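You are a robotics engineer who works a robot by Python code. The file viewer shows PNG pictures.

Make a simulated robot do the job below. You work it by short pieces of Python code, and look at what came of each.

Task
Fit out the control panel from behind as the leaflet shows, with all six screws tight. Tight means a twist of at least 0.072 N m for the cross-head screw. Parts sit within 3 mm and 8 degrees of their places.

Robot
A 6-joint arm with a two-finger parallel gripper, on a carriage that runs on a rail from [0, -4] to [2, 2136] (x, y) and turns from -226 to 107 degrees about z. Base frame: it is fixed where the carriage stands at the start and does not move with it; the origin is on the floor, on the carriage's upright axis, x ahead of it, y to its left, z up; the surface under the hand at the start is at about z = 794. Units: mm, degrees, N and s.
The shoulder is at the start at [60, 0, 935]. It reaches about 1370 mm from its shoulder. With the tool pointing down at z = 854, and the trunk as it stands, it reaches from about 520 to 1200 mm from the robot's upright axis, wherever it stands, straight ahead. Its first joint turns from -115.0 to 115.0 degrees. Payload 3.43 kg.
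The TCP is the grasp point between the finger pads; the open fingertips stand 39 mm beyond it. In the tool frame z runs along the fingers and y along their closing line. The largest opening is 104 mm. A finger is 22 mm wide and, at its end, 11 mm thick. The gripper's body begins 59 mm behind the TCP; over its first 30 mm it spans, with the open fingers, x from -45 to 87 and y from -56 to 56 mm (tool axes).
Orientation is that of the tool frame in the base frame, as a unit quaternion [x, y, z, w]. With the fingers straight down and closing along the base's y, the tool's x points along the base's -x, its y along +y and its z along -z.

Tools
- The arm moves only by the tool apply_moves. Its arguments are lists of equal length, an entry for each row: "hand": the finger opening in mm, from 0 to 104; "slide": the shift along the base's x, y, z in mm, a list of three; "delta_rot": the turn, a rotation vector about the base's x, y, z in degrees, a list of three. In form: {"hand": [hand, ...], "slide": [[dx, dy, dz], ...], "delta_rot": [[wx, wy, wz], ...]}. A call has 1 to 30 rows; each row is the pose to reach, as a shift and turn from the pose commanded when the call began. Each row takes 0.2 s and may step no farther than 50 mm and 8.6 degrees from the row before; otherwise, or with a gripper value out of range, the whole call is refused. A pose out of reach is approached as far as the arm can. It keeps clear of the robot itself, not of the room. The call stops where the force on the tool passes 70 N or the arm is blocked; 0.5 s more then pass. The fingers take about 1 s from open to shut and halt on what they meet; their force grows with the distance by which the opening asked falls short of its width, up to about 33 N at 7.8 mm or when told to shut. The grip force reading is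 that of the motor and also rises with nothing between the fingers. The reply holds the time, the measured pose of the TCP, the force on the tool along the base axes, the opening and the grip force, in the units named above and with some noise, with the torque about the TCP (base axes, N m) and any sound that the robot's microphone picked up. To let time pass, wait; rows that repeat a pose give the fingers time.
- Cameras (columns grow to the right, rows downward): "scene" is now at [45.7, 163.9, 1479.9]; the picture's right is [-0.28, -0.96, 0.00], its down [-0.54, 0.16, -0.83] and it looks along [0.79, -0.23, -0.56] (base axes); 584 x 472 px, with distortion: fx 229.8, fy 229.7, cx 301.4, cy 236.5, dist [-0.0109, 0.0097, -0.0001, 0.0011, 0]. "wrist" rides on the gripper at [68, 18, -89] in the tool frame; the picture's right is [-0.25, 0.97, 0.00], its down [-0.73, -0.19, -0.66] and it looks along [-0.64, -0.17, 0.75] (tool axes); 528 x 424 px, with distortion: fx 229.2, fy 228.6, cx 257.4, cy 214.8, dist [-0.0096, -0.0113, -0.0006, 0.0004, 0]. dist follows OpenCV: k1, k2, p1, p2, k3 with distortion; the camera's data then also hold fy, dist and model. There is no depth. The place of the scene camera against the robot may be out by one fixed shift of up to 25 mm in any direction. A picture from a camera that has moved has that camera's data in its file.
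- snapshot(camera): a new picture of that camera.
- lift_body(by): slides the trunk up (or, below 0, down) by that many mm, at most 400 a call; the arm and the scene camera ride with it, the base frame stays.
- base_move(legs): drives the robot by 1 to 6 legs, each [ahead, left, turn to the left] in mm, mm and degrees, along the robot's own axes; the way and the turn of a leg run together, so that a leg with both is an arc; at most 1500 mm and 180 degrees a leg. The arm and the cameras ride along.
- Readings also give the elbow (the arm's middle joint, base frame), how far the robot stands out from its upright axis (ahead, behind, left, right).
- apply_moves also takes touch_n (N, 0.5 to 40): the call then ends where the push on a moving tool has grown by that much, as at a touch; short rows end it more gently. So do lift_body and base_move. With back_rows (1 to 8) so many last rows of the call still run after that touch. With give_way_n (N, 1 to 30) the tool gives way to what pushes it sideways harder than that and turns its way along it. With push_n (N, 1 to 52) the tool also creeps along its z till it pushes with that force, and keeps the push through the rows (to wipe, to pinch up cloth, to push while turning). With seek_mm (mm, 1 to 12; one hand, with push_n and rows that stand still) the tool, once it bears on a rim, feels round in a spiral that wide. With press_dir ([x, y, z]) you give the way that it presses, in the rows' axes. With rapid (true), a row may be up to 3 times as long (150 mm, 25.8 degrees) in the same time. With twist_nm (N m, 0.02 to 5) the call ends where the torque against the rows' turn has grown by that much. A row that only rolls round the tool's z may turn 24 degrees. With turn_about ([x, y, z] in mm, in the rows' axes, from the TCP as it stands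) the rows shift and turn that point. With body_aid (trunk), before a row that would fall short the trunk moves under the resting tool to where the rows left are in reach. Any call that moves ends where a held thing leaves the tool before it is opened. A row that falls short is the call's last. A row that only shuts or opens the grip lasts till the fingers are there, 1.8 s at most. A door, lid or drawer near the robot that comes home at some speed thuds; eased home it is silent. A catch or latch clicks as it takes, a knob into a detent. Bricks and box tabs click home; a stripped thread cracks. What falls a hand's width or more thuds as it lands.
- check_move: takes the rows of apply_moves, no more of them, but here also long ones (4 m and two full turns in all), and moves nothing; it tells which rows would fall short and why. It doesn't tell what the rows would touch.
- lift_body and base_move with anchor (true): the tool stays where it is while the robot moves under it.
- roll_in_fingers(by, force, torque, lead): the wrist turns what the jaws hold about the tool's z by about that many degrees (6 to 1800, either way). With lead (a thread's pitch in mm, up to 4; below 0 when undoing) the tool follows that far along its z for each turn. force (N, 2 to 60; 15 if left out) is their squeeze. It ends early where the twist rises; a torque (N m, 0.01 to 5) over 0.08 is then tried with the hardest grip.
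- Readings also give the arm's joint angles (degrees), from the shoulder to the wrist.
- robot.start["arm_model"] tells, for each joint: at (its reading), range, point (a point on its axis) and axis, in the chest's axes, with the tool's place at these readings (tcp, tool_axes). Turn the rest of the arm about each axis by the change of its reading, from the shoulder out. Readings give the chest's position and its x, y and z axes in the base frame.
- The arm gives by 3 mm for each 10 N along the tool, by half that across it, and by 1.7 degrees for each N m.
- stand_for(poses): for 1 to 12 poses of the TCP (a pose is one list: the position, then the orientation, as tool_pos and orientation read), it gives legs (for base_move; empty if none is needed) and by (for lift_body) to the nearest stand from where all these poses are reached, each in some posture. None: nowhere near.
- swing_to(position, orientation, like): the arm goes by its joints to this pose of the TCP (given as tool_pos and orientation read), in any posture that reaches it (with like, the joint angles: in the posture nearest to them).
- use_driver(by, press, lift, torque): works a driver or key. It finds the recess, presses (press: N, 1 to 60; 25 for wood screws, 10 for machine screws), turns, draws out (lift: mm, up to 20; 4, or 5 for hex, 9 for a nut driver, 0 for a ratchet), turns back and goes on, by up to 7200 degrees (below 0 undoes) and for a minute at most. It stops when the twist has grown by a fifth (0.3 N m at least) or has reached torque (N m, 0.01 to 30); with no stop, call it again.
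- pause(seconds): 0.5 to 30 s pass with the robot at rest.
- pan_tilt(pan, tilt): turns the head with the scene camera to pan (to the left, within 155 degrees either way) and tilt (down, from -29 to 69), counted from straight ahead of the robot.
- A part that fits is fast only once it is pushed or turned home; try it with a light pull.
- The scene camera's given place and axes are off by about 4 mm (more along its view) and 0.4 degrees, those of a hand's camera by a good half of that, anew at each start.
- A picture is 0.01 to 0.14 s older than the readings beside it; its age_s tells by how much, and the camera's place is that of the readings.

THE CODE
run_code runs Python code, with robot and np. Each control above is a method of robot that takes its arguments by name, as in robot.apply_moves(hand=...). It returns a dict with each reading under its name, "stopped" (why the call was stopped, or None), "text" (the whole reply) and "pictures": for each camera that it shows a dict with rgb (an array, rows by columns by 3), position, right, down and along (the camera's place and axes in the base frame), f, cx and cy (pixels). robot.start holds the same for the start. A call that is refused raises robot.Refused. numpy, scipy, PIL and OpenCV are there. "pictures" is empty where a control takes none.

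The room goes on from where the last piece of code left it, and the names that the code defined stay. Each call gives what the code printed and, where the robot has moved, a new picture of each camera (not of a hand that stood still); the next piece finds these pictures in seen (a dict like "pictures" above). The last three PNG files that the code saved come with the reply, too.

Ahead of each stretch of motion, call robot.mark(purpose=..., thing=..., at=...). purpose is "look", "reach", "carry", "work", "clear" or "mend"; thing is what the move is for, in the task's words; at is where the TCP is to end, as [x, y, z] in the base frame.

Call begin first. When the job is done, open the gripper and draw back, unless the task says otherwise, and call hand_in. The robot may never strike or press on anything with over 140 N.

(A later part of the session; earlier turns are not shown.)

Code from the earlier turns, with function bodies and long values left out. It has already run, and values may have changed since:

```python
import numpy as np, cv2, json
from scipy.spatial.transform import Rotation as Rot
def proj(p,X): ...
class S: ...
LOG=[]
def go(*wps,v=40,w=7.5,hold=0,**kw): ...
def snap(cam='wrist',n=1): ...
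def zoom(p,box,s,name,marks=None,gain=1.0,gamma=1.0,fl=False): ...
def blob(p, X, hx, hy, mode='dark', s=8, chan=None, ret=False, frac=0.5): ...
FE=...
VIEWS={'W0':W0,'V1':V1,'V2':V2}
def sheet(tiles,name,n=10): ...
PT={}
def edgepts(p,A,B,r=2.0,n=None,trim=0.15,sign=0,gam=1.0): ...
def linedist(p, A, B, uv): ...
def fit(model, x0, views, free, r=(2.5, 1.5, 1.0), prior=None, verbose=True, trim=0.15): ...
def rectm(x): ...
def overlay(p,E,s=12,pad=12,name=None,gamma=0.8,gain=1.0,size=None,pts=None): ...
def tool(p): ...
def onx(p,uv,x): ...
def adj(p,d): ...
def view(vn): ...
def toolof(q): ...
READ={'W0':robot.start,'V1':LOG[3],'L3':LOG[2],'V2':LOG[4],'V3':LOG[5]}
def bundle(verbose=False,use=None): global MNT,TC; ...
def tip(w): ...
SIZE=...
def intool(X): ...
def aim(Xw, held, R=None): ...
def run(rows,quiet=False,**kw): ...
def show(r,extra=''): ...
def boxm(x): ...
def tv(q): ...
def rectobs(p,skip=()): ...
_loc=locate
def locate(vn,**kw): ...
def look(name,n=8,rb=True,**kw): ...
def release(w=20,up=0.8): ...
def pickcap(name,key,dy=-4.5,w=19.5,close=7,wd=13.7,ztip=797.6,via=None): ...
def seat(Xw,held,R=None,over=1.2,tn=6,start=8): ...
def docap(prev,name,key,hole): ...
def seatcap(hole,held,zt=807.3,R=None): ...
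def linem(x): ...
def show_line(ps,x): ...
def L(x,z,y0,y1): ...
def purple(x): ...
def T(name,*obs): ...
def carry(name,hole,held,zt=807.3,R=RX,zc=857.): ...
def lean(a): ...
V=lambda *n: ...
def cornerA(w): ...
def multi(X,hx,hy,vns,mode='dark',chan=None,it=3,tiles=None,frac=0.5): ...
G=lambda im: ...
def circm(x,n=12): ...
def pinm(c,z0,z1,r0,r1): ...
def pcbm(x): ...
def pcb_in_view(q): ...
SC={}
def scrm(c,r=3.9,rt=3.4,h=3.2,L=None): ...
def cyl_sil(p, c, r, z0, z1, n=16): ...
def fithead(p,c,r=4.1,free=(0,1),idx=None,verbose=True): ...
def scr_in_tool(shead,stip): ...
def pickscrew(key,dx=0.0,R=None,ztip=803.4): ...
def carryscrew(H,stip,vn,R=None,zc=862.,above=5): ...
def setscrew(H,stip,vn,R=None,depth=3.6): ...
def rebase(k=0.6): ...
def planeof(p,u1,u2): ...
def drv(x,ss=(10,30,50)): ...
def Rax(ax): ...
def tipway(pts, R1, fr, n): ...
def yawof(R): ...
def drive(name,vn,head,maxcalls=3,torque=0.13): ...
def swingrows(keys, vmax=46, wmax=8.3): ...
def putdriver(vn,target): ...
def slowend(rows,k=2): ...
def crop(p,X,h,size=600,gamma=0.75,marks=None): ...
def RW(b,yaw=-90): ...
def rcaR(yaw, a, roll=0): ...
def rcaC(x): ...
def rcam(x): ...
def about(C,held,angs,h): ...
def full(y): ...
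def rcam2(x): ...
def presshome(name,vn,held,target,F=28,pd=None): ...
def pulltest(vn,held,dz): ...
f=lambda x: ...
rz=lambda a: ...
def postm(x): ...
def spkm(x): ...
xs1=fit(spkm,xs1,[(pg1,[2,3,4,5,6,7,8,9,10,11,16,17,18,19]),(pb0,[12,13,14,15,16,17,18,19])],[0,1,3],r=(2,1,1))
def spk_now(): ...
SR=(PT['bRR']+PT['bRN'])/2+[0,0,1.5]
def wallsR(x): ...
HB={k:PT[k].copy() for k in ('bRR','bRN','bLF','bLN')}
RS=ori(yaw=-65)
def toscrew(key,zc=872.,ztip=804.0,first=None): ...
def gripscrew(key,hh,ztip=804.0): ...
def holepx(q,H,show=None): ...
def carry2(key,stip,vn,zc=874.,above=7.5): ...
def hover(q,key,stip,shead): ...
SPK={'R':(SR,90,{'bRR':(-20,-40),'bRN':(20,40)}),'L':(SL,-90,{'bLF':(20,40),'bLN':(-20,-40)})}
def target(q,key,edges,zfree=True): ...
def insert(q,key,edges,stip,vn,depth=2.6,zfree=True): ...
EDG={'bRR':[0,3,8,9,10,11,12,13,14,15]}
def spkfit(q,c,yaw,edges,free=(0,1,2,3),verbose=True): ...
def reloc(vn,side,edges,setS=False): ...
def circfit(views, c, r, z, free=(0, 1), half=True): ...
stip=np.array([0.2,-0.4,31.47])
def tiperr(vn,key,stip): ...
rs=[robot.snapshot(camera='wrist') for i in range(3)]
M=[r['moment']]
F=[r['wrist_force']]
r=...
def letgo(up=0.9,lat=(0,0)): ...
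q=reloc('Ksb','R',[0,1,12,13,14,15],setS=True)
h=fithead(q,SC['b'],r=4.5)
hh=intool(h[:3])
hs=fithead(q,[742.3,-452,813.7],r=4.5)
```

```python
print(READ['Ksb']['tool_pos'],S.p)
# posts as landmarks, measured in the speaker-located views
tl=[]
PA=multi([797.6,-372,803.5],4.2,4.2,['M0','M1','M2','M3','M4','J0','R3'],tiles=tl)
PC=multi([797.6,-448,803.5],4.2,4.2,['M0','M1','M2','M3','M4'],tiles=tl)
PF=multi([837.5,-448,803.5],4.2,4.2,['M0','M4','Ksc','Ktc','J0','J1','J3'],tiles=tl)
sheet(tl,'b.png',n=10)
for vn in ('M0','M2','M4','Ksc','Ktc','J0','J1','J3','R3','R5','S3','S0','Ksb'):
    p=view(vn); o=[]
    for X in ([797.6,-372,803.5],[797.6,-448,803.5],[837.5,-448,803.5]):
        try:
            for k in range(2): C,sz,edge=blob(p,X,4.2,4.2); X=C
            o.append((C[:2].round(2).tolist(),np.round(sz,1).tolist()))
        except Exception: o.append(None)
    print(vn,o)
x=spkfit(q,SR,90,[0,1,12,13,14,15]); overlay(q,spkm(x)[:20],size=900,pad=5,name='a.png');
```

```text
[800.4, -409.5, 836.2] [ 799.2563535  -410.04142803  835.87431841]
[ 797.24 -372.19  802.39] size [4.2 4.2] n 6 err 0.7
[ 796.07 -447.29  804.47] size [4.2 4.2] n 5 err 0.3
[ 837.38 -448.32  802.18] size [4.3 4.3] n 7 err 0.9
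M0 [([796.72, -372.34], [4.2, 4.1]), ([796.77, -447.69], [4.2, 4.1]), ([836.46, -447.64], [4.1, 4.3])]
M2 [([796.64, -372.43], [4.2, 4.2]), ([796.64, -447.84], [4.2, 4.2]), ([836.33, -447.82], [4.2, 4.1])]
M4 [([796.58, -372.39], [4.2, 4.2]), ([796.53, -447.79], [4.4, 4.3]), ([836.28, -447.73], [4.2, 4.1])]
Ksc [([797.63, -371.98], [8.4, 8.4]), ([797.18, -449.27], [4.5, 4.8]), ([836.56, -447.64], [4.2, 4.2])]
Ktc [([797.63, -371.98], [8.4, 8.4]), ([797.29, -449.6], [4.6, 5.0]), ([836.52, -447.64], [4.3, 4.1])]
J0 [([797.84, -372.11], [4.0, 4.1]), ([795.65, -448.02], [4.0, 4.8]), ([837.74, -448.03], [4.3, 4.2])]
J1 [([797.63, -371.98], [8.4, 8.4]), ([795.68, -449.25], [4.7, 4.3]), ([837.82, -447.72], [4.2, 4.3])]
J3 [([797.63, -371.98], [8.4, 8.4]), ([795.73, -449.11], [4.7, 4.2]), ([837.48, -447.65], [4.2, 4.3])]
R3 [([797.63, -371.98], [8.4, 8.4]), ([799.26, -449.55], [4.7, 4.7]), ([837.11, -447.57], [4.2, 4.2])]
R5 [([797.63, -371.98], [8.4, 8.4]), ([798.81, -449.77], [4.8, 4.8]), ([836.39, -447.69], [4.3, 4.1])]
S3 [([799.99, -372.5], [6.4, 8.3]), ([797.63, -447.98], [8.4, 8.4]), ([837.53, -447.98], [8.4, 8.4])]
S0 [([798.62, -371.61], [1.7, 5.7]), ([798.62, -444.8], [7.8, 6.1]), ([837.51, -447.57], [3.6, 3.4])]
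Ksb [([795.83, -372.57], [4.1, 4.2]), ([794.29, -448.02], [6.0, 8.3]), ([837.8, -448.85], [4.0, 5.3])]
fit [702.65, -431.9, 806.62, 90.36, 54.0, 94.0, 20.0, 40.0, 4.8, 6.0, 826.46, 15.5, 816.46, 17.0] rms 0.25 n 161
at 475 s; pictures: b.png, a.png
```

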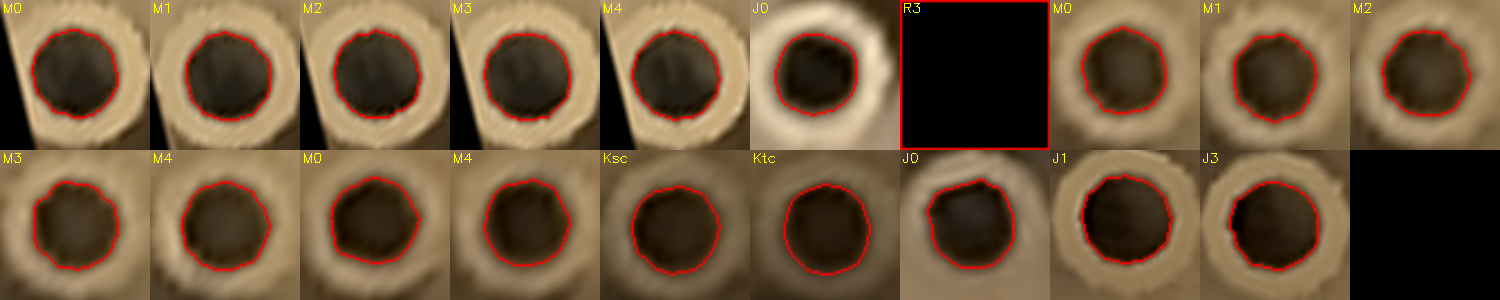

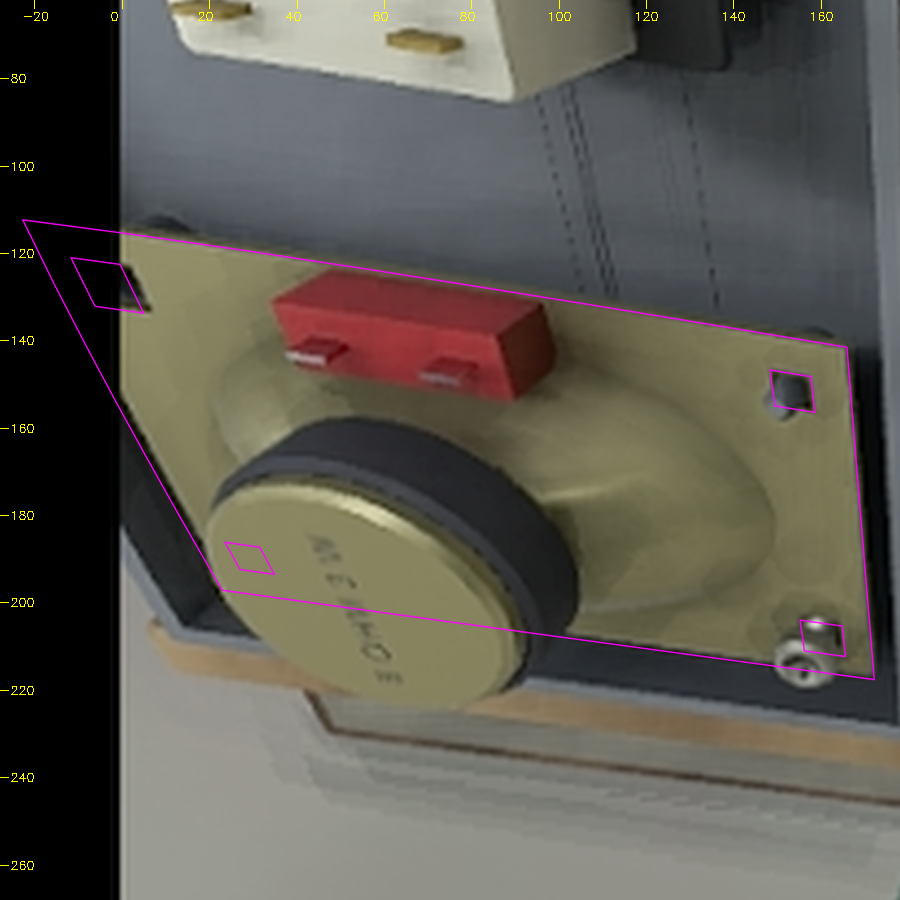

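```python
for n,X in (('pa',[797.65,-372.05,803.5]),('pc',[797.65,-447.95,803.5]),('pf',[837.6,-447.9,803.5])):
    PT[n]=np.array(X); SIZE[n]=(4.2,4.2); FE[n]=(X,4.2,4.2)
sv=(S.t.copy(),S.Rm,S.p.copy(),S.R)
for vn,ed in (('M0',EDG['bRR']),('M2',EDG['bRR']),('M3',EDG['bRR']),('M4',EDG['bRR'])):
    p=locate(vn); x=spkfit(p,SR,90,ed,free=(0,1,3)); x=spkfit(p,SR,90,ed)
    t,R=toolof(p); print('   tip',(t+R.apply([0.2,0,31.47])-HB['bRR']).round(2))
p=locate('Ksb'); x=spkfit(p,SR,90,[0,1,12,13,14,15],free=(0,1,3))
S.off=np.zeros(3); S.roff=Rot.identity()
```

```text
[] M0 feat ['pc', 'pf'] rms 0.02 tool [ 741.39 -452.79  844.75] off [-57.87 -42.75   8.88] rot off [ 0.01 -0.03  0.11]
fit [702.8, -431.87, 806.65, 90.22, 54.0, 94.0, 20.0, 40.0, 4.8, 6.0, 826.46, 15.5, 816.46, 17.0] rms 0.15 n 282
fit [703.19, -431.79, 807.31, 90.22, 54.0, 94.0, 20.0, 40.0, 4.8, 6.0, 826.46, 15.5, 816.46, 17.0] rms 0.14 n 299
   tip [-1.41 -0.79  8.12]
[] M2 feat ['pc', 'pf'] rms 0.05 tool [ 743.54 -451.47  836.59] off [-55.72 -41.43   0.72] rot off [-0.07 -0.08  0.08]
fit [703.15, -431.82, 806.65, 90.21, 54.0, 94.0, 20.0, 40.0, 4.8, 6.0, 826.46, 15.5, 816.46, 17.0] rms 0.21 n 311
fit [703.43, -431.74, 807.13, 90.23, 54.0, 94.0, 20.0, 40.0, 4.8, 6.0, 826.46, 15.5, 816.46, 17.0] rms 0.14 n 315
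   tip [ 0.77  0.49 -0.04]
[] M3 feat ['pc', 'pf'] rms 0.04 tool [ 743.81 -451.68  836.73] off [-55.45 -41.64   0.86] rot off [-0.09 -0.01  0.08]
fit [703.07, -431.83, 806.65, 90.25, 54.0, 94.0, 20.0, 40.0, 4.8, 6.0, 826.46, 15.5, 816.46, 17.0] rms 0.16 n 301
fit [703.45, -431.74, 807.23, 90.24, 54.0, 94.0, 20.0, 40.0, 4.8, 6.0, 826.46, 15.5, 816.46, 17.0] rms 0.15 n 317
   tip [1.   0.27 0.1 ]
[] M4 feat ['pc', 'pf'] rms 0.01 tool [ 742.86 -452.08  833.78] off [-56.4  -42.04  -2.1 ] rot off [-0.01  0.04  0.08]
fit [703.03, -431.85, 806.65, 90.25, 54.0, 94.0, 20.0, 40.0, 4.8, 6.0, 826.46, 15.5, 816.46, 17.0] rms 0.16 n 304
fit [703.42, -431.76, 807.25, 90.25, 54.0, 94.0, 20.0, 40.0, 4.8, 6.0, 826.46, 15.5, 816.46, 17.0] rms 0.14 n 320
   tip [ 0.02 -0.08 -2.86]
[] Ksb feat ['t3', 'pa'] rms 0.04 tool [ 799.66 -409.88  837.06] off [0.4  0.16 1.18] rot off [-0.1   0.06  0.09]
fit [703.3, -432.09, 806.65, 90.26, 54.0, 94.0, 20.0, 40.0, 4.8, 6.0, 826.46, 15.5, 816.46, 17.0] rms 0.28 n 159
at 475 s; pictures: none, as the robot has not moved
```

```python
SPK['R']=(np.array([703.43,-431.75,807.2]),90.24,SPK['R'][2])
HOFF={4:(-20,40),8:(20,40),12:(20,-40),16:(-20,-40)}
def loc2(vn,side=None,edges=None):
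    import io,contextlib
    with contextlib.redirect_stdout(io.StringIO()): q=locate(vn)
    ex=[]
    if side:
        c,yaw,_=SPK[side]; x=spkfit(q,c,yaw,edges,verbose=False)
        for k,o in HOFF.items():
            if k in edges: ex.append((c+Rot.from_euler('z',yaw,degrees=True).apply([*o,0]),proj(q,x[:3]+Rot.from_euler('z',x[3],degrees=True).apply([*o,0]))[0],'s%d'%k))
    return _loc(vn,extra=ex+rectobs(q))
def look2(vn,side=None,edges=None,n=8):
    p=snap(n=n); p.pop('all'); VIEWS[vn]=p; READ[vn]=S.last
    q=loc2(vn,side,edges); S.off=np.zeros(3); S.roff=Rot.identity(); return q
q=loc2('Ksb','R',[0,1,12,13,14,15]); S.off=np.zeros(3); S.roff=Rot.identity()
def headfit(q,c0):
    best=None
    for dx,dy in ((0,0),(.7,0),(-.7,0),(0,.7),(0,-.7)):
        h=fithead(q,np.array(c0)+[dx,dy,0],r=4.5,verbose=False)
        E=cyl_sil(q,h[:2],4.5,h[2]-3.4,h[2]-0.9); rs=[]
        for A,B in E:
            uv=edgepts(q,A,B,r=1.0,trim=0.05); rs+=list(np.minimum(np.abs(linedist(q,A,B,uv)),0.8)) if len(uv) else [0.8,0.8]
        sc_=np.mean(rs)
        if best is None or sc_<best[0]: best=(sc_,h)
    print('head',best[1][:3].round(2),'score',round(best[0],2)); return best[1]
h=headfit(q,SC['b']); hh=intool(h[:3]); print(hh)
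overlay(q,cyl_sil(q,h[:2],4.5,h[2]-3.4,h[2]-0.9),size=600,pad=12,name='a.png',pts=proj(q,[h[:3]]));
```

```text
Ksb feat ['t3', 'pa'] rms 0.05 tool [ 799.65 -409.89  836.93] off [0.39 0.16 1.06] rot off [-0.08  0.02  0.08]
head [ 797.89 -409.81  806.9 ] score 0.36
[ 0.90218961 -1.43807719 30.03685573]
at 475 s; pictures: a.png
```

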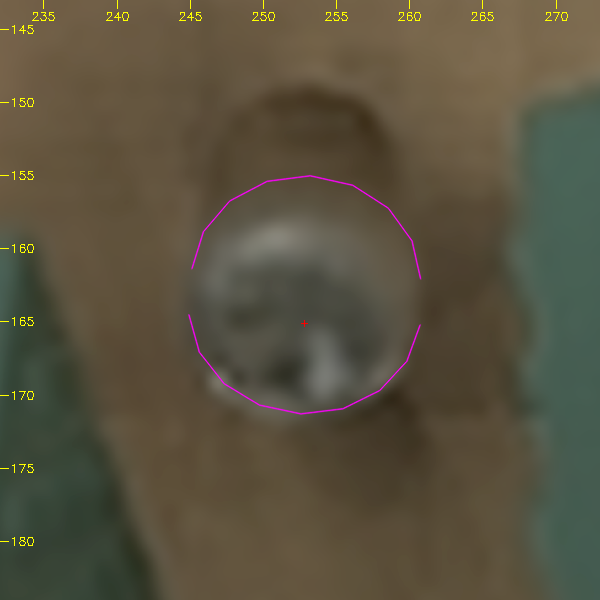

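```python
def grip2(key,hh,side=None,edges=None,ztip=803.8,tol=0.8):
    zt=tip(9.2)-(806.9-ztip)
    g=S.p+S.Rm.apply(hh-[0,0,zt])
    go((g,S.R,16,4),quiet=True)
    q=look2('Kt'+key,side,edges)
    h=headfit(q,SC[key]); hh=intool(h[:3]); print('head in tool',hh.round(2))
    overlay(q,cyl_sil(q,h[:2],4.5,h[2]-3.4,h[2]-0.9),size=600,pad=12,name='a.png',pts=proj(q,[h[:3]]))
    if abs(hh[1])>tol: return q,hh,None
    r=go((None,None,0))
    hh[1]=0; st=hh+S.Rm.inv().apply([0,0,-12.6])
    return q,hh,st
S.R=RS
q,shead,stip=grip2('b',hh,'R',[0,1,12,13,14,15]); print(shead,stip)
```

```text
Ktb feat ['t3', 'pa'] rms 0.09 tool [ 797.78 -408.85  824.85] off [0.23 1.03 0.07] rot off [-0.23  0.05  0.28]
head [ 797.73 -410.07  806.9 ] score 0.21
head in tool [-1.02 -0.52 17.95]
 t 477.0 pos [797.3, -409.3, 824.8] cmd [ 797.5 -409.9  824.8] F [-0.2, 0.3, 0.3] M [0.03, 0.02, 0.02] w 8.7 gf 32.7
    mean force: [0.16, -0.13, 0.23]
[-1.01644167  0.         17.95295694] [-0.97431652  0.03184877 30.55284626]
at 477 s; pictures: scene, wrist, a.png
```

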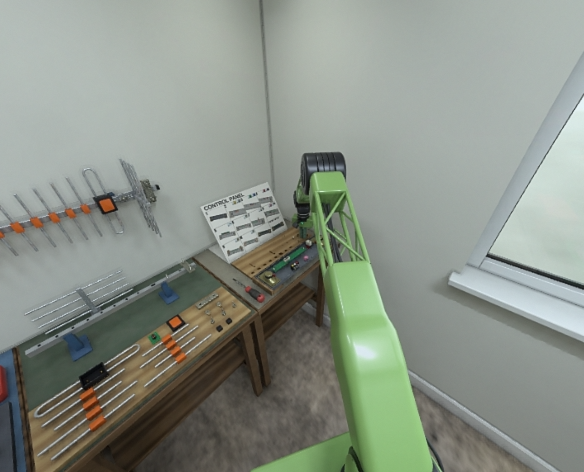

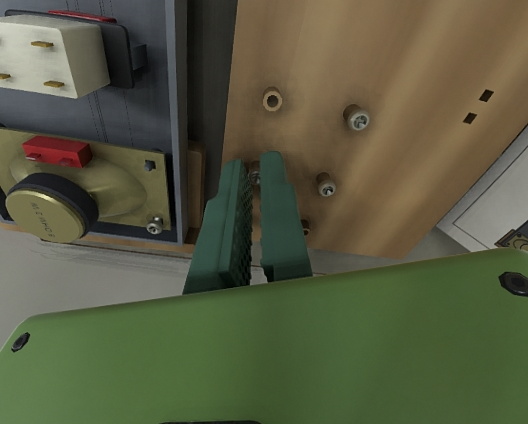

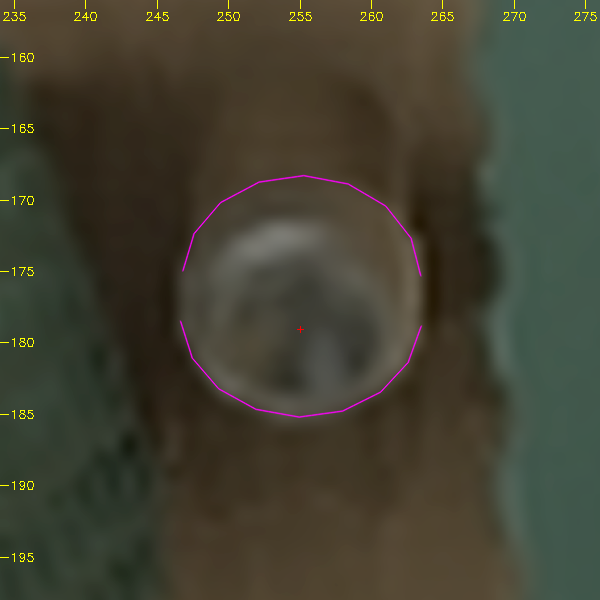

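```python
EDG['bRN']=[0,1,12,13,14,15]
def carry2(key,stip,vn,zc=874.,above=6.5):
    H=HB[key]; e=aim([H[0],H[1],H[2]+above],stip,RS)
    robot.mark(purpose='carry',thing='screw',at=[float(x) for x in e-[0,0,above+2.5]])
    p=S.p.copy(); d=(e-p)*[1,1,0]; L=np.linalg.norm(d); u=d/L
    wps=[(p+[0,0,12],None,None,6),([*(p+u*min(30,0.25*L))[:2],zc-2],None,None)]
    if L>100: wps+=[([*(e-u*25)[:2],zc],RS,None)]
    wps+=[([*(e-u*3)[:2],max(zc-10,e[2]+5)],RS,None),(e,RS,None,9)]
    r=go(*wps,v=45)
    return look2(vn,key[1],EDG[key])
def hover(q,key,stip,shead):
    H=HB[key]; t=S.t+S.Rm.apply(stip); print('tip - hole',(t-H).round(2))
    qt=tv(q); E=scr_in_tool(shead,stip)[16:]+circm([*stip,2.0],16)
    a=zoom(q,(232,138,276,190),14,None,gamma=0.6)
    b=a.copy(); lo=np.array([232,138])
    for A,B in E:
        u=((proj(qt,np.array([A,B]))-lo)*14-.5); cv2.polylines(b,[np.round(u*16).astype(np.int32)],False,(255,0,255),1,cv2.LINE_AA,4)
    for A,B in circm([*H,2.19],16):
        u=((proj(q,np.array([A,B]))-lo)*14-.5); cv2.polylines(b,[np.round(u*16).astype(np.int32)],False,(0,255,255),1,cv2.LINE_AA,4)
    sheet([a,b],'a.png',n=2); return t-H
S.p=S.t.copy()
q=carry2('bRN',stip,'N0')
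err=hover(q,'bRN',stip,shead)
c_,yaw_,_=SPK['R']; overlay(q,spkm([*c_,yaw_]+list(xs1[4:]))[:20],size=800,pad=5,name='b.png');
```

```text
t 479.4 pos [661.7, -411.4, 841.8] cmd [ 662.2 -411.   842.2] F [0.1, -0.2, -0.1] M [0.0, 0.02, -0.02] w 8.7 gf 32.8
N0 feat ['pa', 'pc', 'pf'] rms 0.05 tool [ 661.5  -412.48  841.94] off [-0.72 -1.48 -0.24] rot off [-0.21  0.11  0.24]
tip - hole [-0.77 -1.59  6.26]
at 479 s; pictures: scene, wrist, a.png, b.png
```

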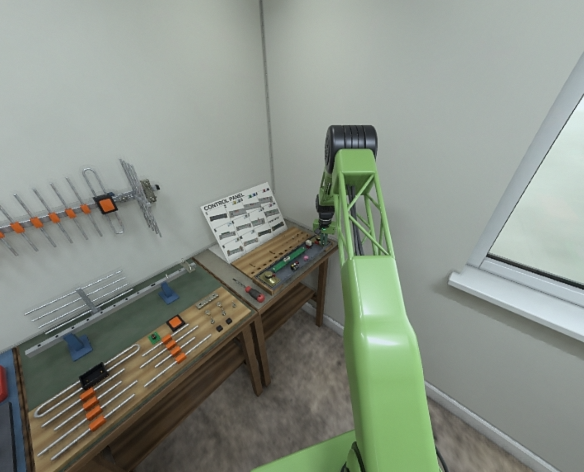

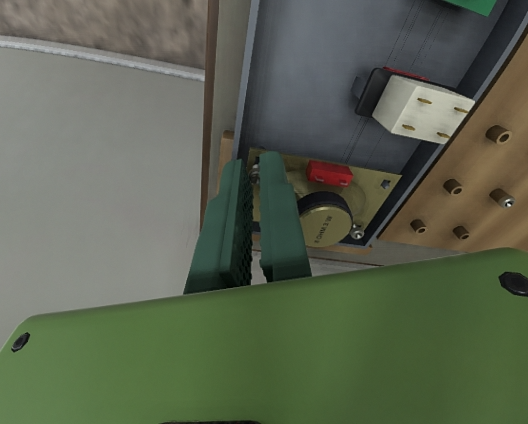

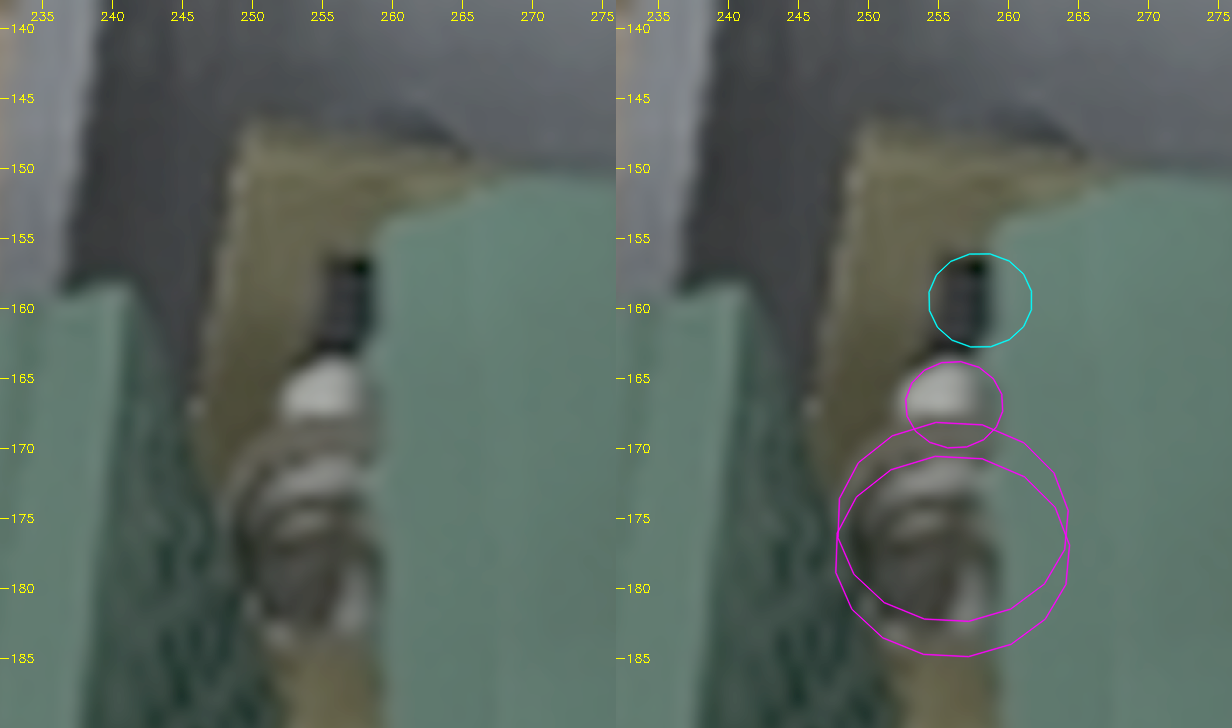

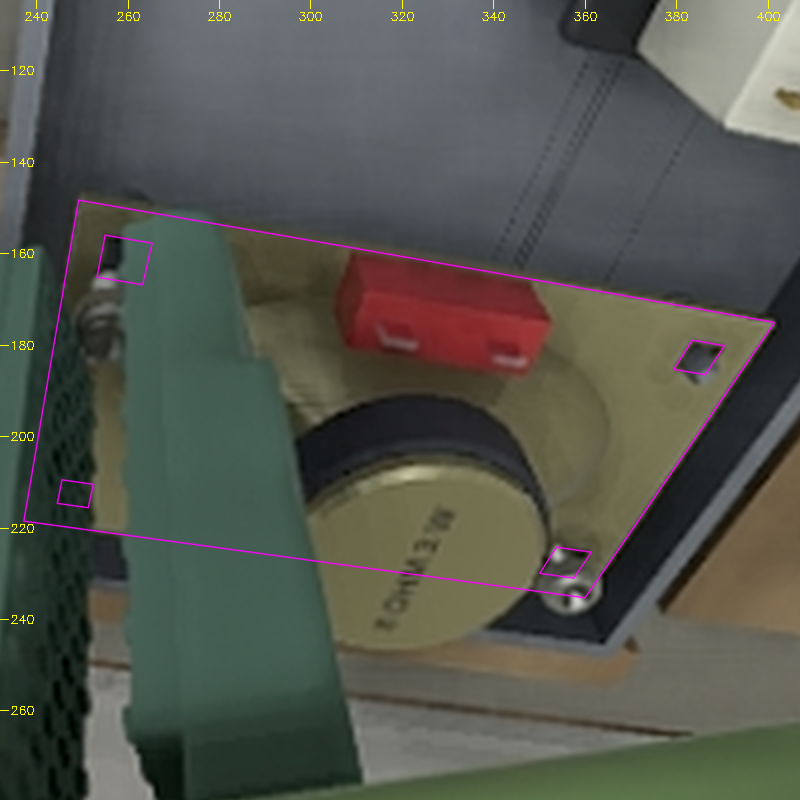

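```python
stip=stip+[0,-0.2,0]
def insert2(key,stip,vn,depth=2.3,tn=4):
    err=S.t+S.Rm.apply(stip)-HB[key]; e=S.p-err
    wps=[(e+[0,0,min(2.0,err[2])],S.R,None,2.2),(e+[0,0,-depth],S.R,None,1.1)]
    r=go(*wps,touch_n=tn,hold=1)
    q=look2(vn,key[1],EDG[key]); err=S.t+S.Rm.apply(stip)-HB[key]; print('tip - hole',err.round(2))
    zoom(q,(232,145,276,190),14,'a.png',gamma=0.6,marks=proj(q,[HB[key]])); return q,err
q,err=insert2('bRN',stip,'N1')
```

```text
t 481.3 pos [663.4, -409.4, 834.5] cmd [ 663.2 -409.3  834.5] F [0.0, -0.5, 0.7] M [0.03, 0.02, -0.02] w 8.7 gf 32.9
    stopped in row 7: the force on the tool changed by as much as was asked; the commanded pose now lies on the row's line, as far along as the tool got
N1 feat ['pa', 'pc', 'pf'] rms 0.08 tool [ 662.84 -410.19  835.43] off [-0.33 -0.86  0.95] rot off [-0.23  0.08  0.24]
tip - hole [ 0.41  0.6  -0.25]
at 481 s; pictures: scene, wrist, a.png
```

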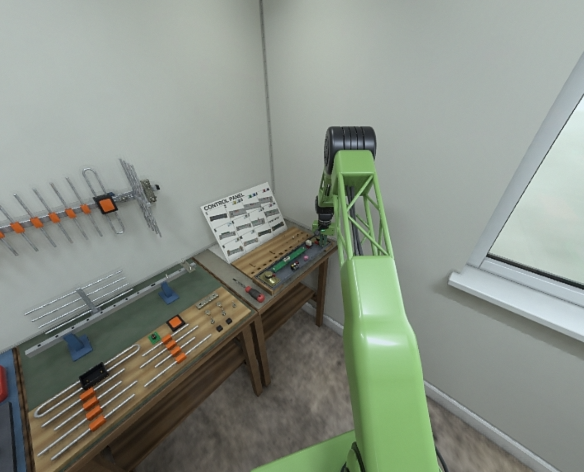

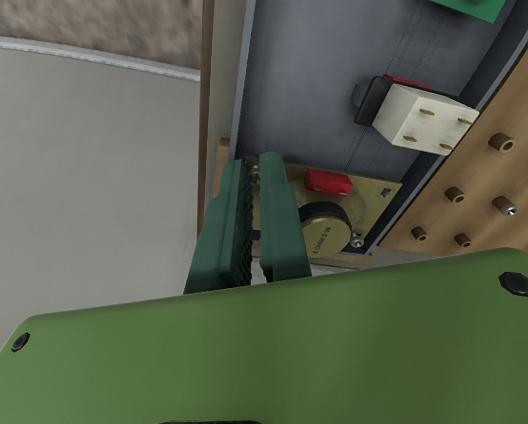

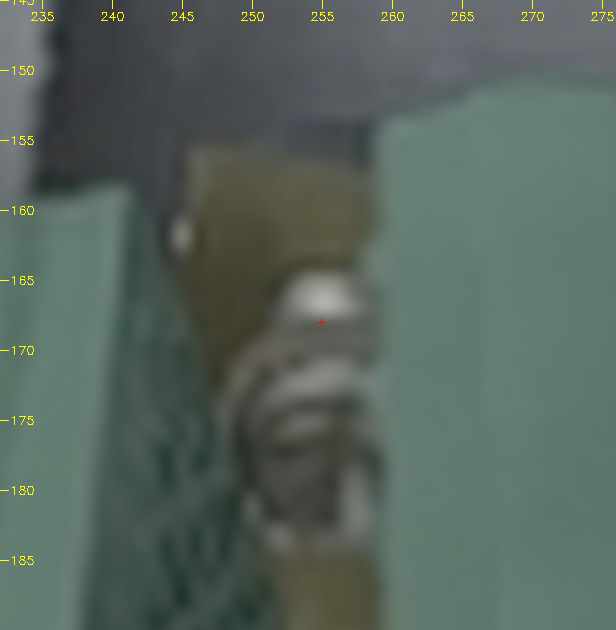

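```python
def nudge(key,stip,vn,err,depth=2.3,tn=6,gain=0.9):
    e=S.p-err*[gain,gain,1]
    r=go((e+[0,0,err[2]+0.2],S.R,None,2),(e+[0,0,-depth],S.R,None,0.8),touch_n=tn,hold=1)
    q=look2(vn,key[1],EDG[key]); err=S.t+S.Rm.apply(stip)-HB[key]; print('tip - hole',err.round(2))
    zoom(q,(232,145,276,190),14,'a.png',gamma=0.6,marks=proj(q,[HB[key]])); return q,err
q,err=nudge('bRN',stip,'N2',err)
```

```text
t 482.5 pos [662.6, -410.3, 832.9] cmd [ 662.8 -409.9  832.4] F [-0.6, -0.3, -0.2] M [-0.01, 0.03, 0.03] w 8.7 gf 33.0
N2 feat ['pa', 'pc', 'pf'] rms 0.08 tool [ 662.45 -410.83  833.53] off [-0.35 -0.95  1.09] rot off [-0.26  0.19  0.24]
tip - hole [-0.04 -0.04 -2.15]
at 483 s; pictures: scene, wrist, a.png
```

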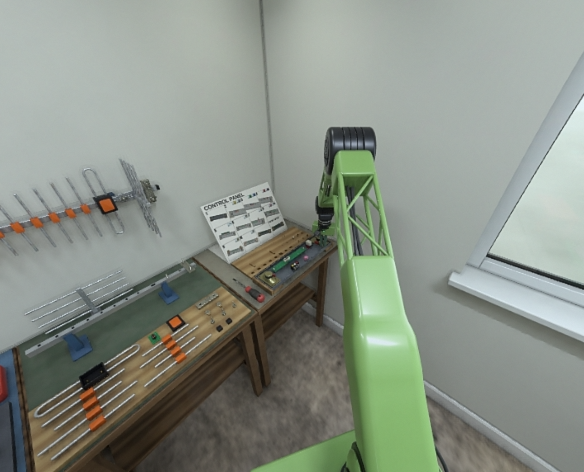

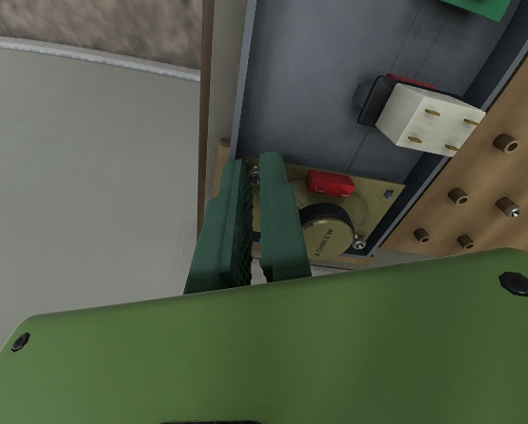

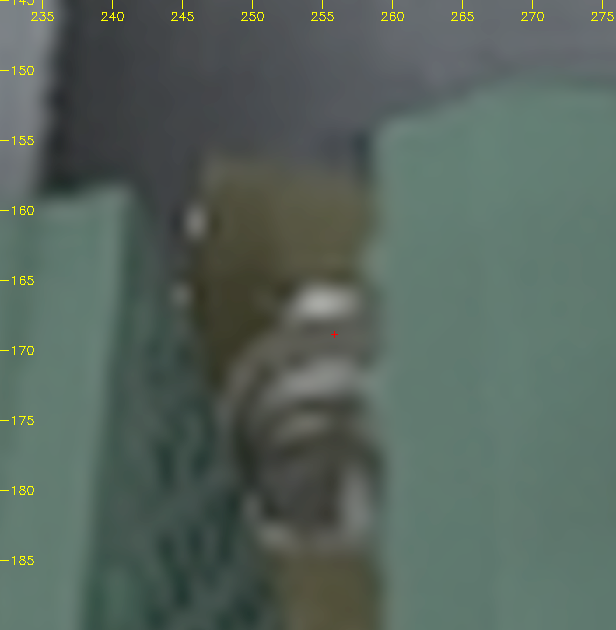

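```python
def toscrew(key,zc=872.,ztip=803.8,side=None,edges=None):
    c=SC[key]; e=np.array([c[0],c[1],ztip+tip(9.2)])
    robot.mark(purpose='reach',thing='screw',at=[float(x) for x in e])
    p=S.p.copy(); d=(e-p)*[1,1,0]; u=d/np.linalg.norm(d)
    wps=([] if p[2]>zc-6 else [([*(p+u*3)[:2],zc-3],None,None)])+[([*(e-u*min(45,np.linalg.norm(d)*0.45))[:2],zc],RS,16),(e+[0,0,20]-u*4,RS,16),(e+[0,0,9],RS,16,12)]
    go(*wps,v=45,quiet=True)
    q=look2('Ks'+key,side,edges); h=headfit(q,c); hh=intool(h[:3]); print('head in tool',hh.round(2))
    overlay(q,cyl_sil(q,h[:2],4.5,h[2]-3.4,h[2]-0.9),size=500,pad=12,name='a.png',pts=proj(q,[h[:3]]))
    return q,hh
PT['pb']=np.array([797.65,-410.0,803.5]); SIZE['pb']=(4.2,4.2); FE['pb']=(PT['pb'],4.2,4.2)
S.p=S.t.copy()
letgo(0.8)
q,hh=toscrew('e')
```

```text
Kse feat ['t3', 'pa', 'pc', 'pb'] rms 0.08 tool [ 838.29 -409.12  834.6 ] off [ 0.69  0.88 -0.24] rot off [-0.17  0.16  0.3 ]
head [ 837.7  -410.35  806.9 ] score 0.28
head in tool [-0.81 -0.95 27.7 ]
at 486 s; pictures: scene, wrist, a.png
```

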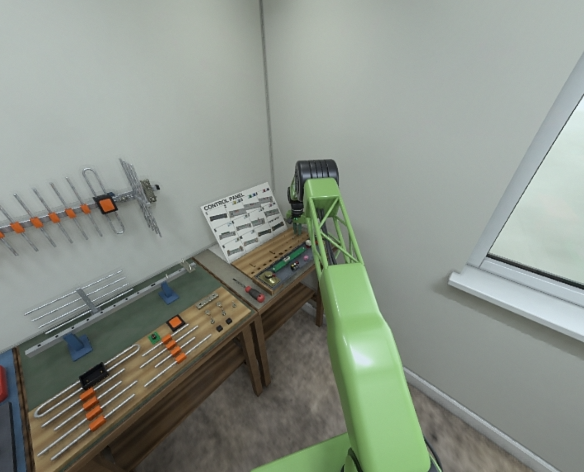

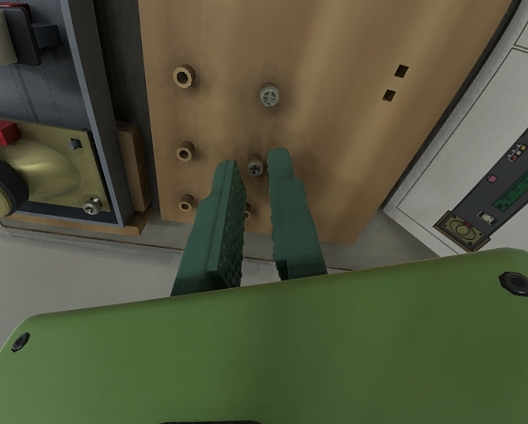

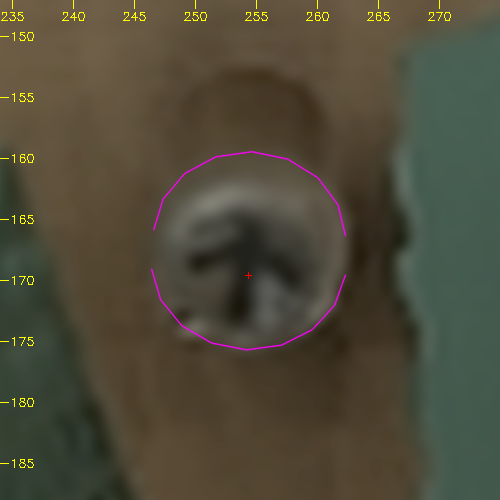

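```python
q,shead,stip=grip2('e',hh,ztip=804.0); print(shead,stip)
if stip is not None:
    EDG['bLF']=None
    _l2=look2
    H=HB['bLF']; e=aim([H[0],H[1],H[2]+6.5],stip,RS)
    robot.mark(purpose='carry',thing='screw',at=[float(x) for x in e-[0,0,9]])
    p=S.p.copy(); d=(e-p)*[1,1,0]; L=np.linalg.norm(d); u=d/L
    r=go((p+[0,0,12],None,None,6),([*(p+u*25)[:2],858],None,None),([*(e-u*30)[:2],866],RS,None),([*(e-u*3)[:2],853],RS,None),(e,RS,None,9),v=46)
    q=look2('O0')
    x=spkfit(q,np.array([702.85,-62,807.2]),-90,[2,3,4,5,6,7,16,17,18,19])
    err=hover(q,'bLF',stip,shead)
    overlay(q,spkm(x)[:20],size=800,pad=5,name='b.png');
```

```text
Kte feat ['t3', 'pa', 'pc', 'pb'] rms 0.06 tool [ 837.12 -410.43  826.37] off [0.06 0.74 0.1 ] rot off [-0.21  0.1   0.26]
head [ 837.68 -409.95  806.9 ] score 0.24
head in tool [ 0.24  0.77 19.47]
 t 487.7 pos [836.3, -410.2, 826.2] cmd [ 837.1 -411.2  826.3] F [-0.1, 0.3, 1.1] M [0.02, -0.01, -0.01] w 8.8 gf 32.8
    mean force: [-0.26, 0.24, 0.09]
[ 0.24193223  0.         19.4684596 ] [ 0.27419622  0.03821835 32.06836033]
 t 490.8 pos [743.0, -81.2, 842.1] cmd [742.9 -82.3 843.7] F [0.5, 0.2, 0.1] M [-0.01, 0.02, 0.0] w 8.8 gf 33.1
O0 feat ['e2', 'e1', 'e3'] rms 0.04 tool [742.59 -81.6  843.7 ] off [-0.31  0.7  -0.04] rot off [-0.23  0.18  0.3 ]
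fit [702.69, -62.52, 806.76, -89.94, 54.0, 94.0, 20.0, 40.0, 4.8, 6.0, 826.46, 15.5, 816.46, 17.0] rms 0.11 n 277
tip - hole [-0.42  0.56  6.46]
at 491 s; pictures: scene, wrist, a.png, b.png
```

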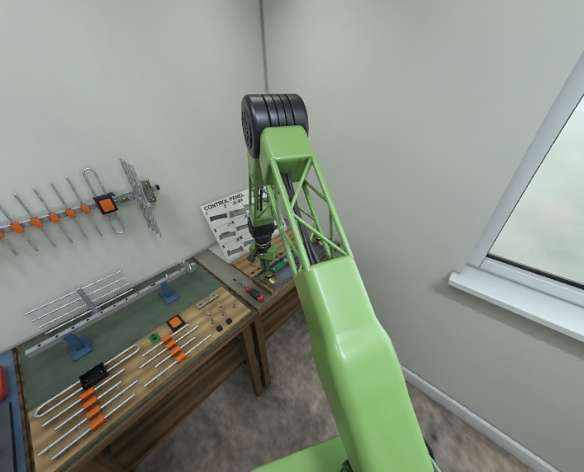

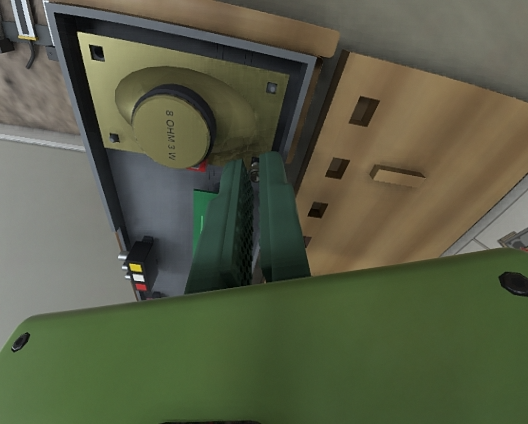

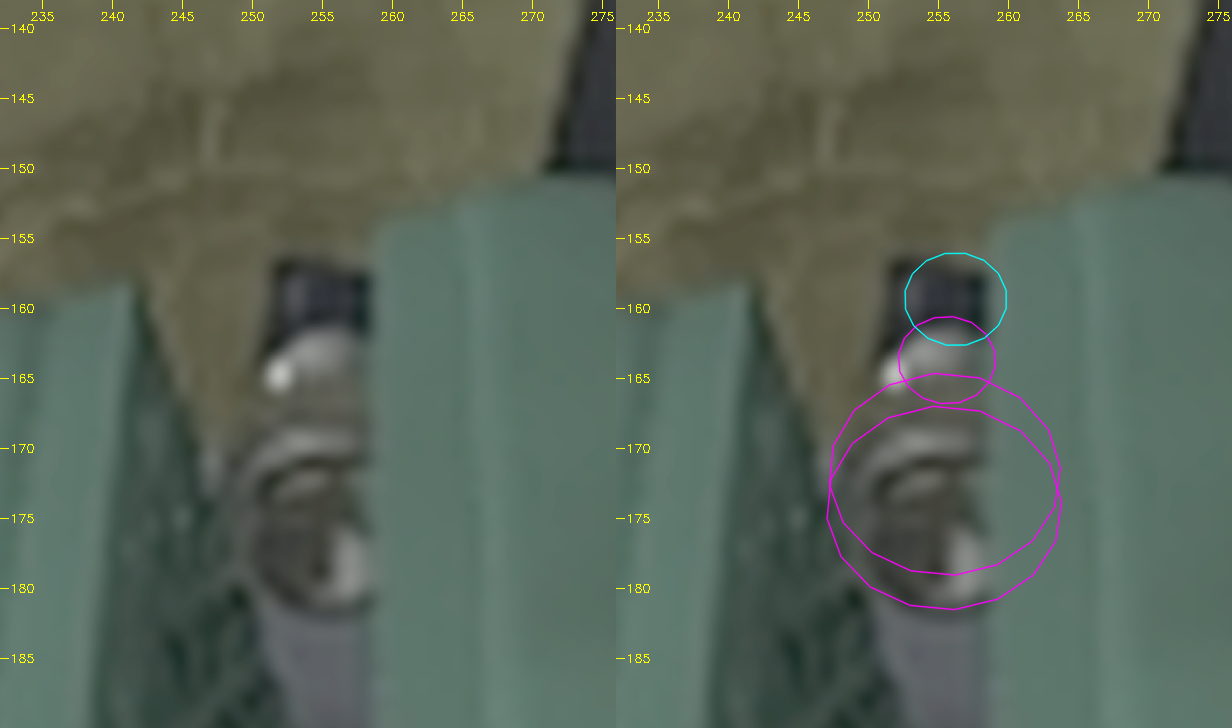

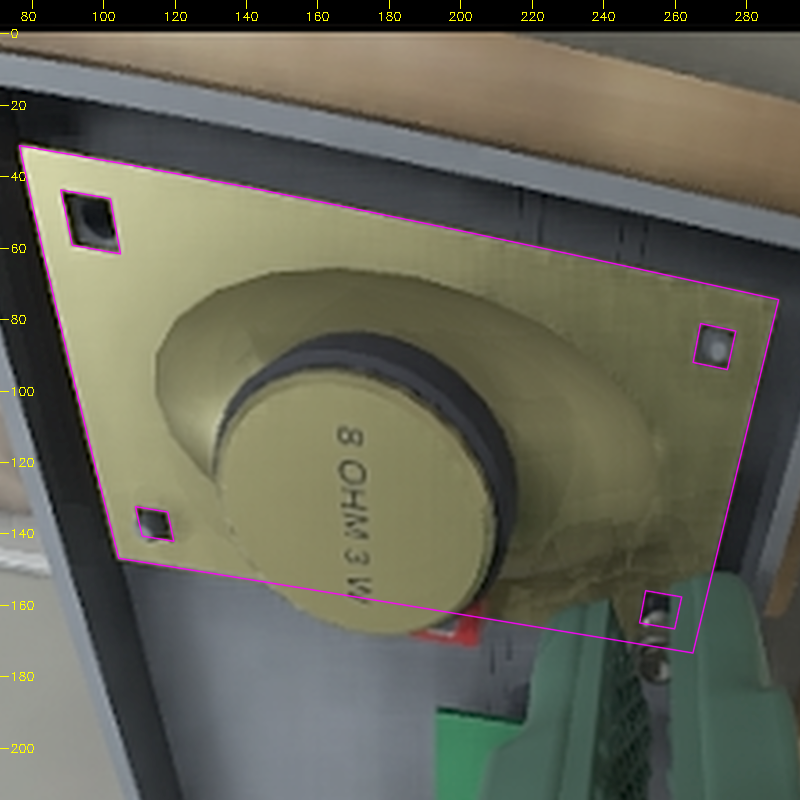

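```python
SPK['L']=(np.array([702.6,-62.3,807.2]),-89.94,SPK['L'][2]); EDG['bLF']=[2,3,4,5,6,7,16,17,18,19]
q=loc2('O0','L',EDG['bLF']); S.off=np.zeros(3); S.roff=Rot.identity()
stip=stip+[-0.3,-0.05,0]; print((S.t+S.Rm.apply(stip)-HB['bLF']).round(2))
q,err=insert2('bLF',stip,'O1',depth=2.8,tn=5)
```

```text
O0 feat ['e2', 'e1', 'e3'] rms 0.06 tool [742.49 -81.44 844.01] off [-0.42  0.86  0.27] rot off [-0.23  0.22  0.27]
[-0.46  0.44  6.77]
 t 492.7 pos [742.7, -82.5, 833.0] cmd [743.4 -82.7 834.2] F [-0.6, -0.2, 1.2] M [0.0, 0.02, 0.01] w 8.8 gf 32.4
O1 feat ['e2', 'e1', 'e3'] rms 0.09 tool [743.09 -82.28 834.32] off [-0.28  0.45  0.15] rot off [-0.25  0.26  0.25]
tip - hole [ 0.12 -0.42 -2.92]
at 493 s; pictures: scene, wrist, a.png
```

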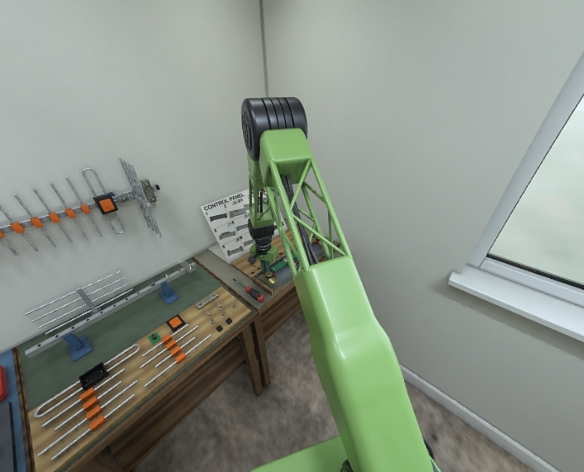

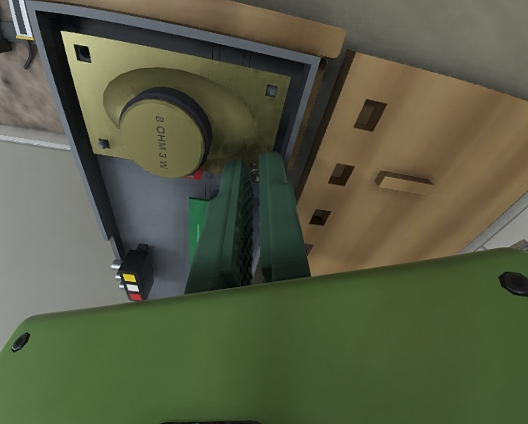

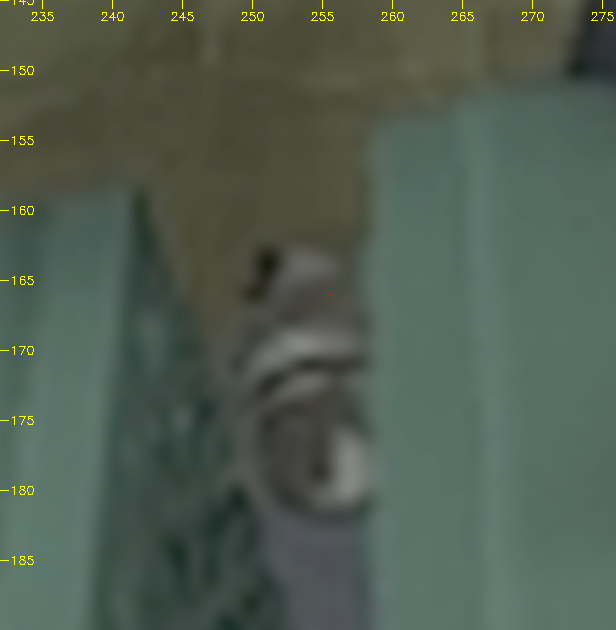

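```python
PT['pe']=np.array([837.6,-410.0,803.5]); SIZE['pe']=(4.2,4.2); FE['pe']=(PT['pe'],4.2,4.2)
S.p=S.t.copy()
letgo(0.6)
q,hh=toscrew('d',zc=862)
```

```text
Ksd feat ['t2', 't3', 'pa', 'pb'] rms 0.04 tool [ 836.75 -372.34  834.81] off [-0.85 -0.24 -0.02] rot off [-0.08  0.23  0.27]
head [ 837.88 -372.13  806.9 ] score 0.34
head in tool [-0.31  1.23 27.9 ]
at 497 s; pictures: scene, wrist, a.png
```

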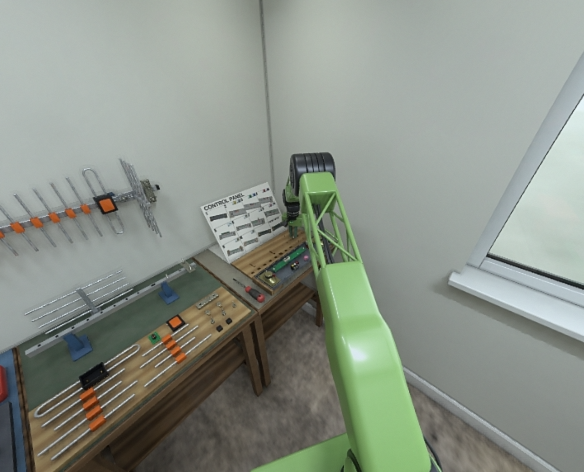

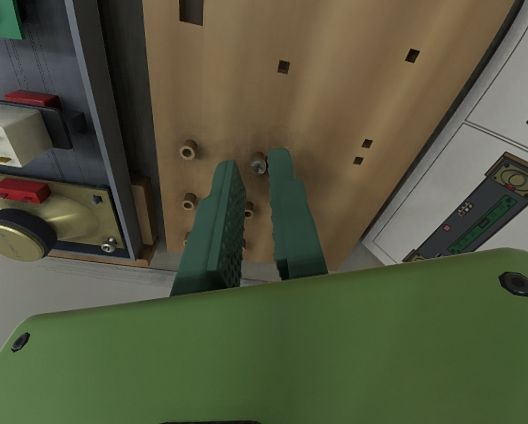

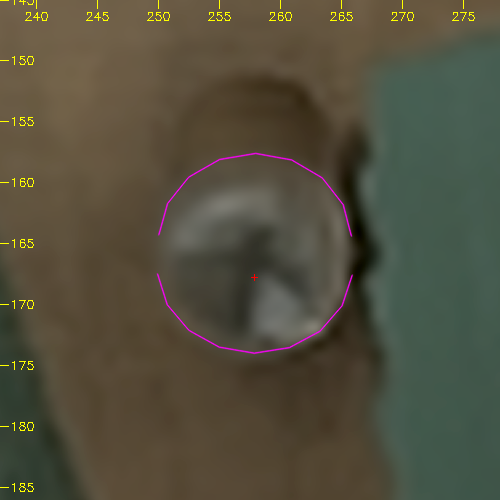

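```python
q,shead,stip=grip2('d',hh*[0.7,0.7,1],ztip=804.0); print(shead,stip)
if stip is not None:
    EDG['bLN']=[2,3,4,5,6,7]
    q=carry2('bLN',stip,'U0',zc=876)
    err=hover(q,'bLN',stip,shead)
    c_,yaw_,_=SPK['L']; overlay(q,spkm([*c_,yaw_]+list(xs1[4:]))[:20],size=800,pad=5,name='b.png');
```

```text
Ktd feat ['t2', 't3', 'pa', 'pb'] rms 0.07 tool [ 838.06 -371.7   826.09] off [-0.37  0.24  0.03] rot off [-0.2   0.19  0.28]
head [ 837.81 -371.98  806.9 ] score 0.2
head in tool [-0.11 -0.26 19.19]
 t 498.1 pos [839.9, -371.2, 826.1] cmd [ 838.4 -371.9  826.1] F [-0.6, -0.3, 0.3] M [0.0, 0.03, 0.01] w 8.7 gf 32.8
    mean force: [0.26, 0.21, -0.1]
[-0.112874    0.         19.19449533] [-0.09178212  0.05716701 31.79434799]
 t 501.7 pos [661.5, -42.7, 841.6] cmd [662.8 -41.9 843.4] F [-0.6, 0.1, -0.1] M [0.01, 0.0, -0.01] w 8.7 gf 33.0
U0 feat ['e2', 'e1', 'e3'] rms 0.08 tool [662.29 -42.01 842.86] off [-0.48 -0.14 -0.56] rot off [-0.23  0.18  0.22]
tip - hole [-0.58 -0.27  5.94]
at 502 s; pictures: scene, wrist, a.png, b.png
```

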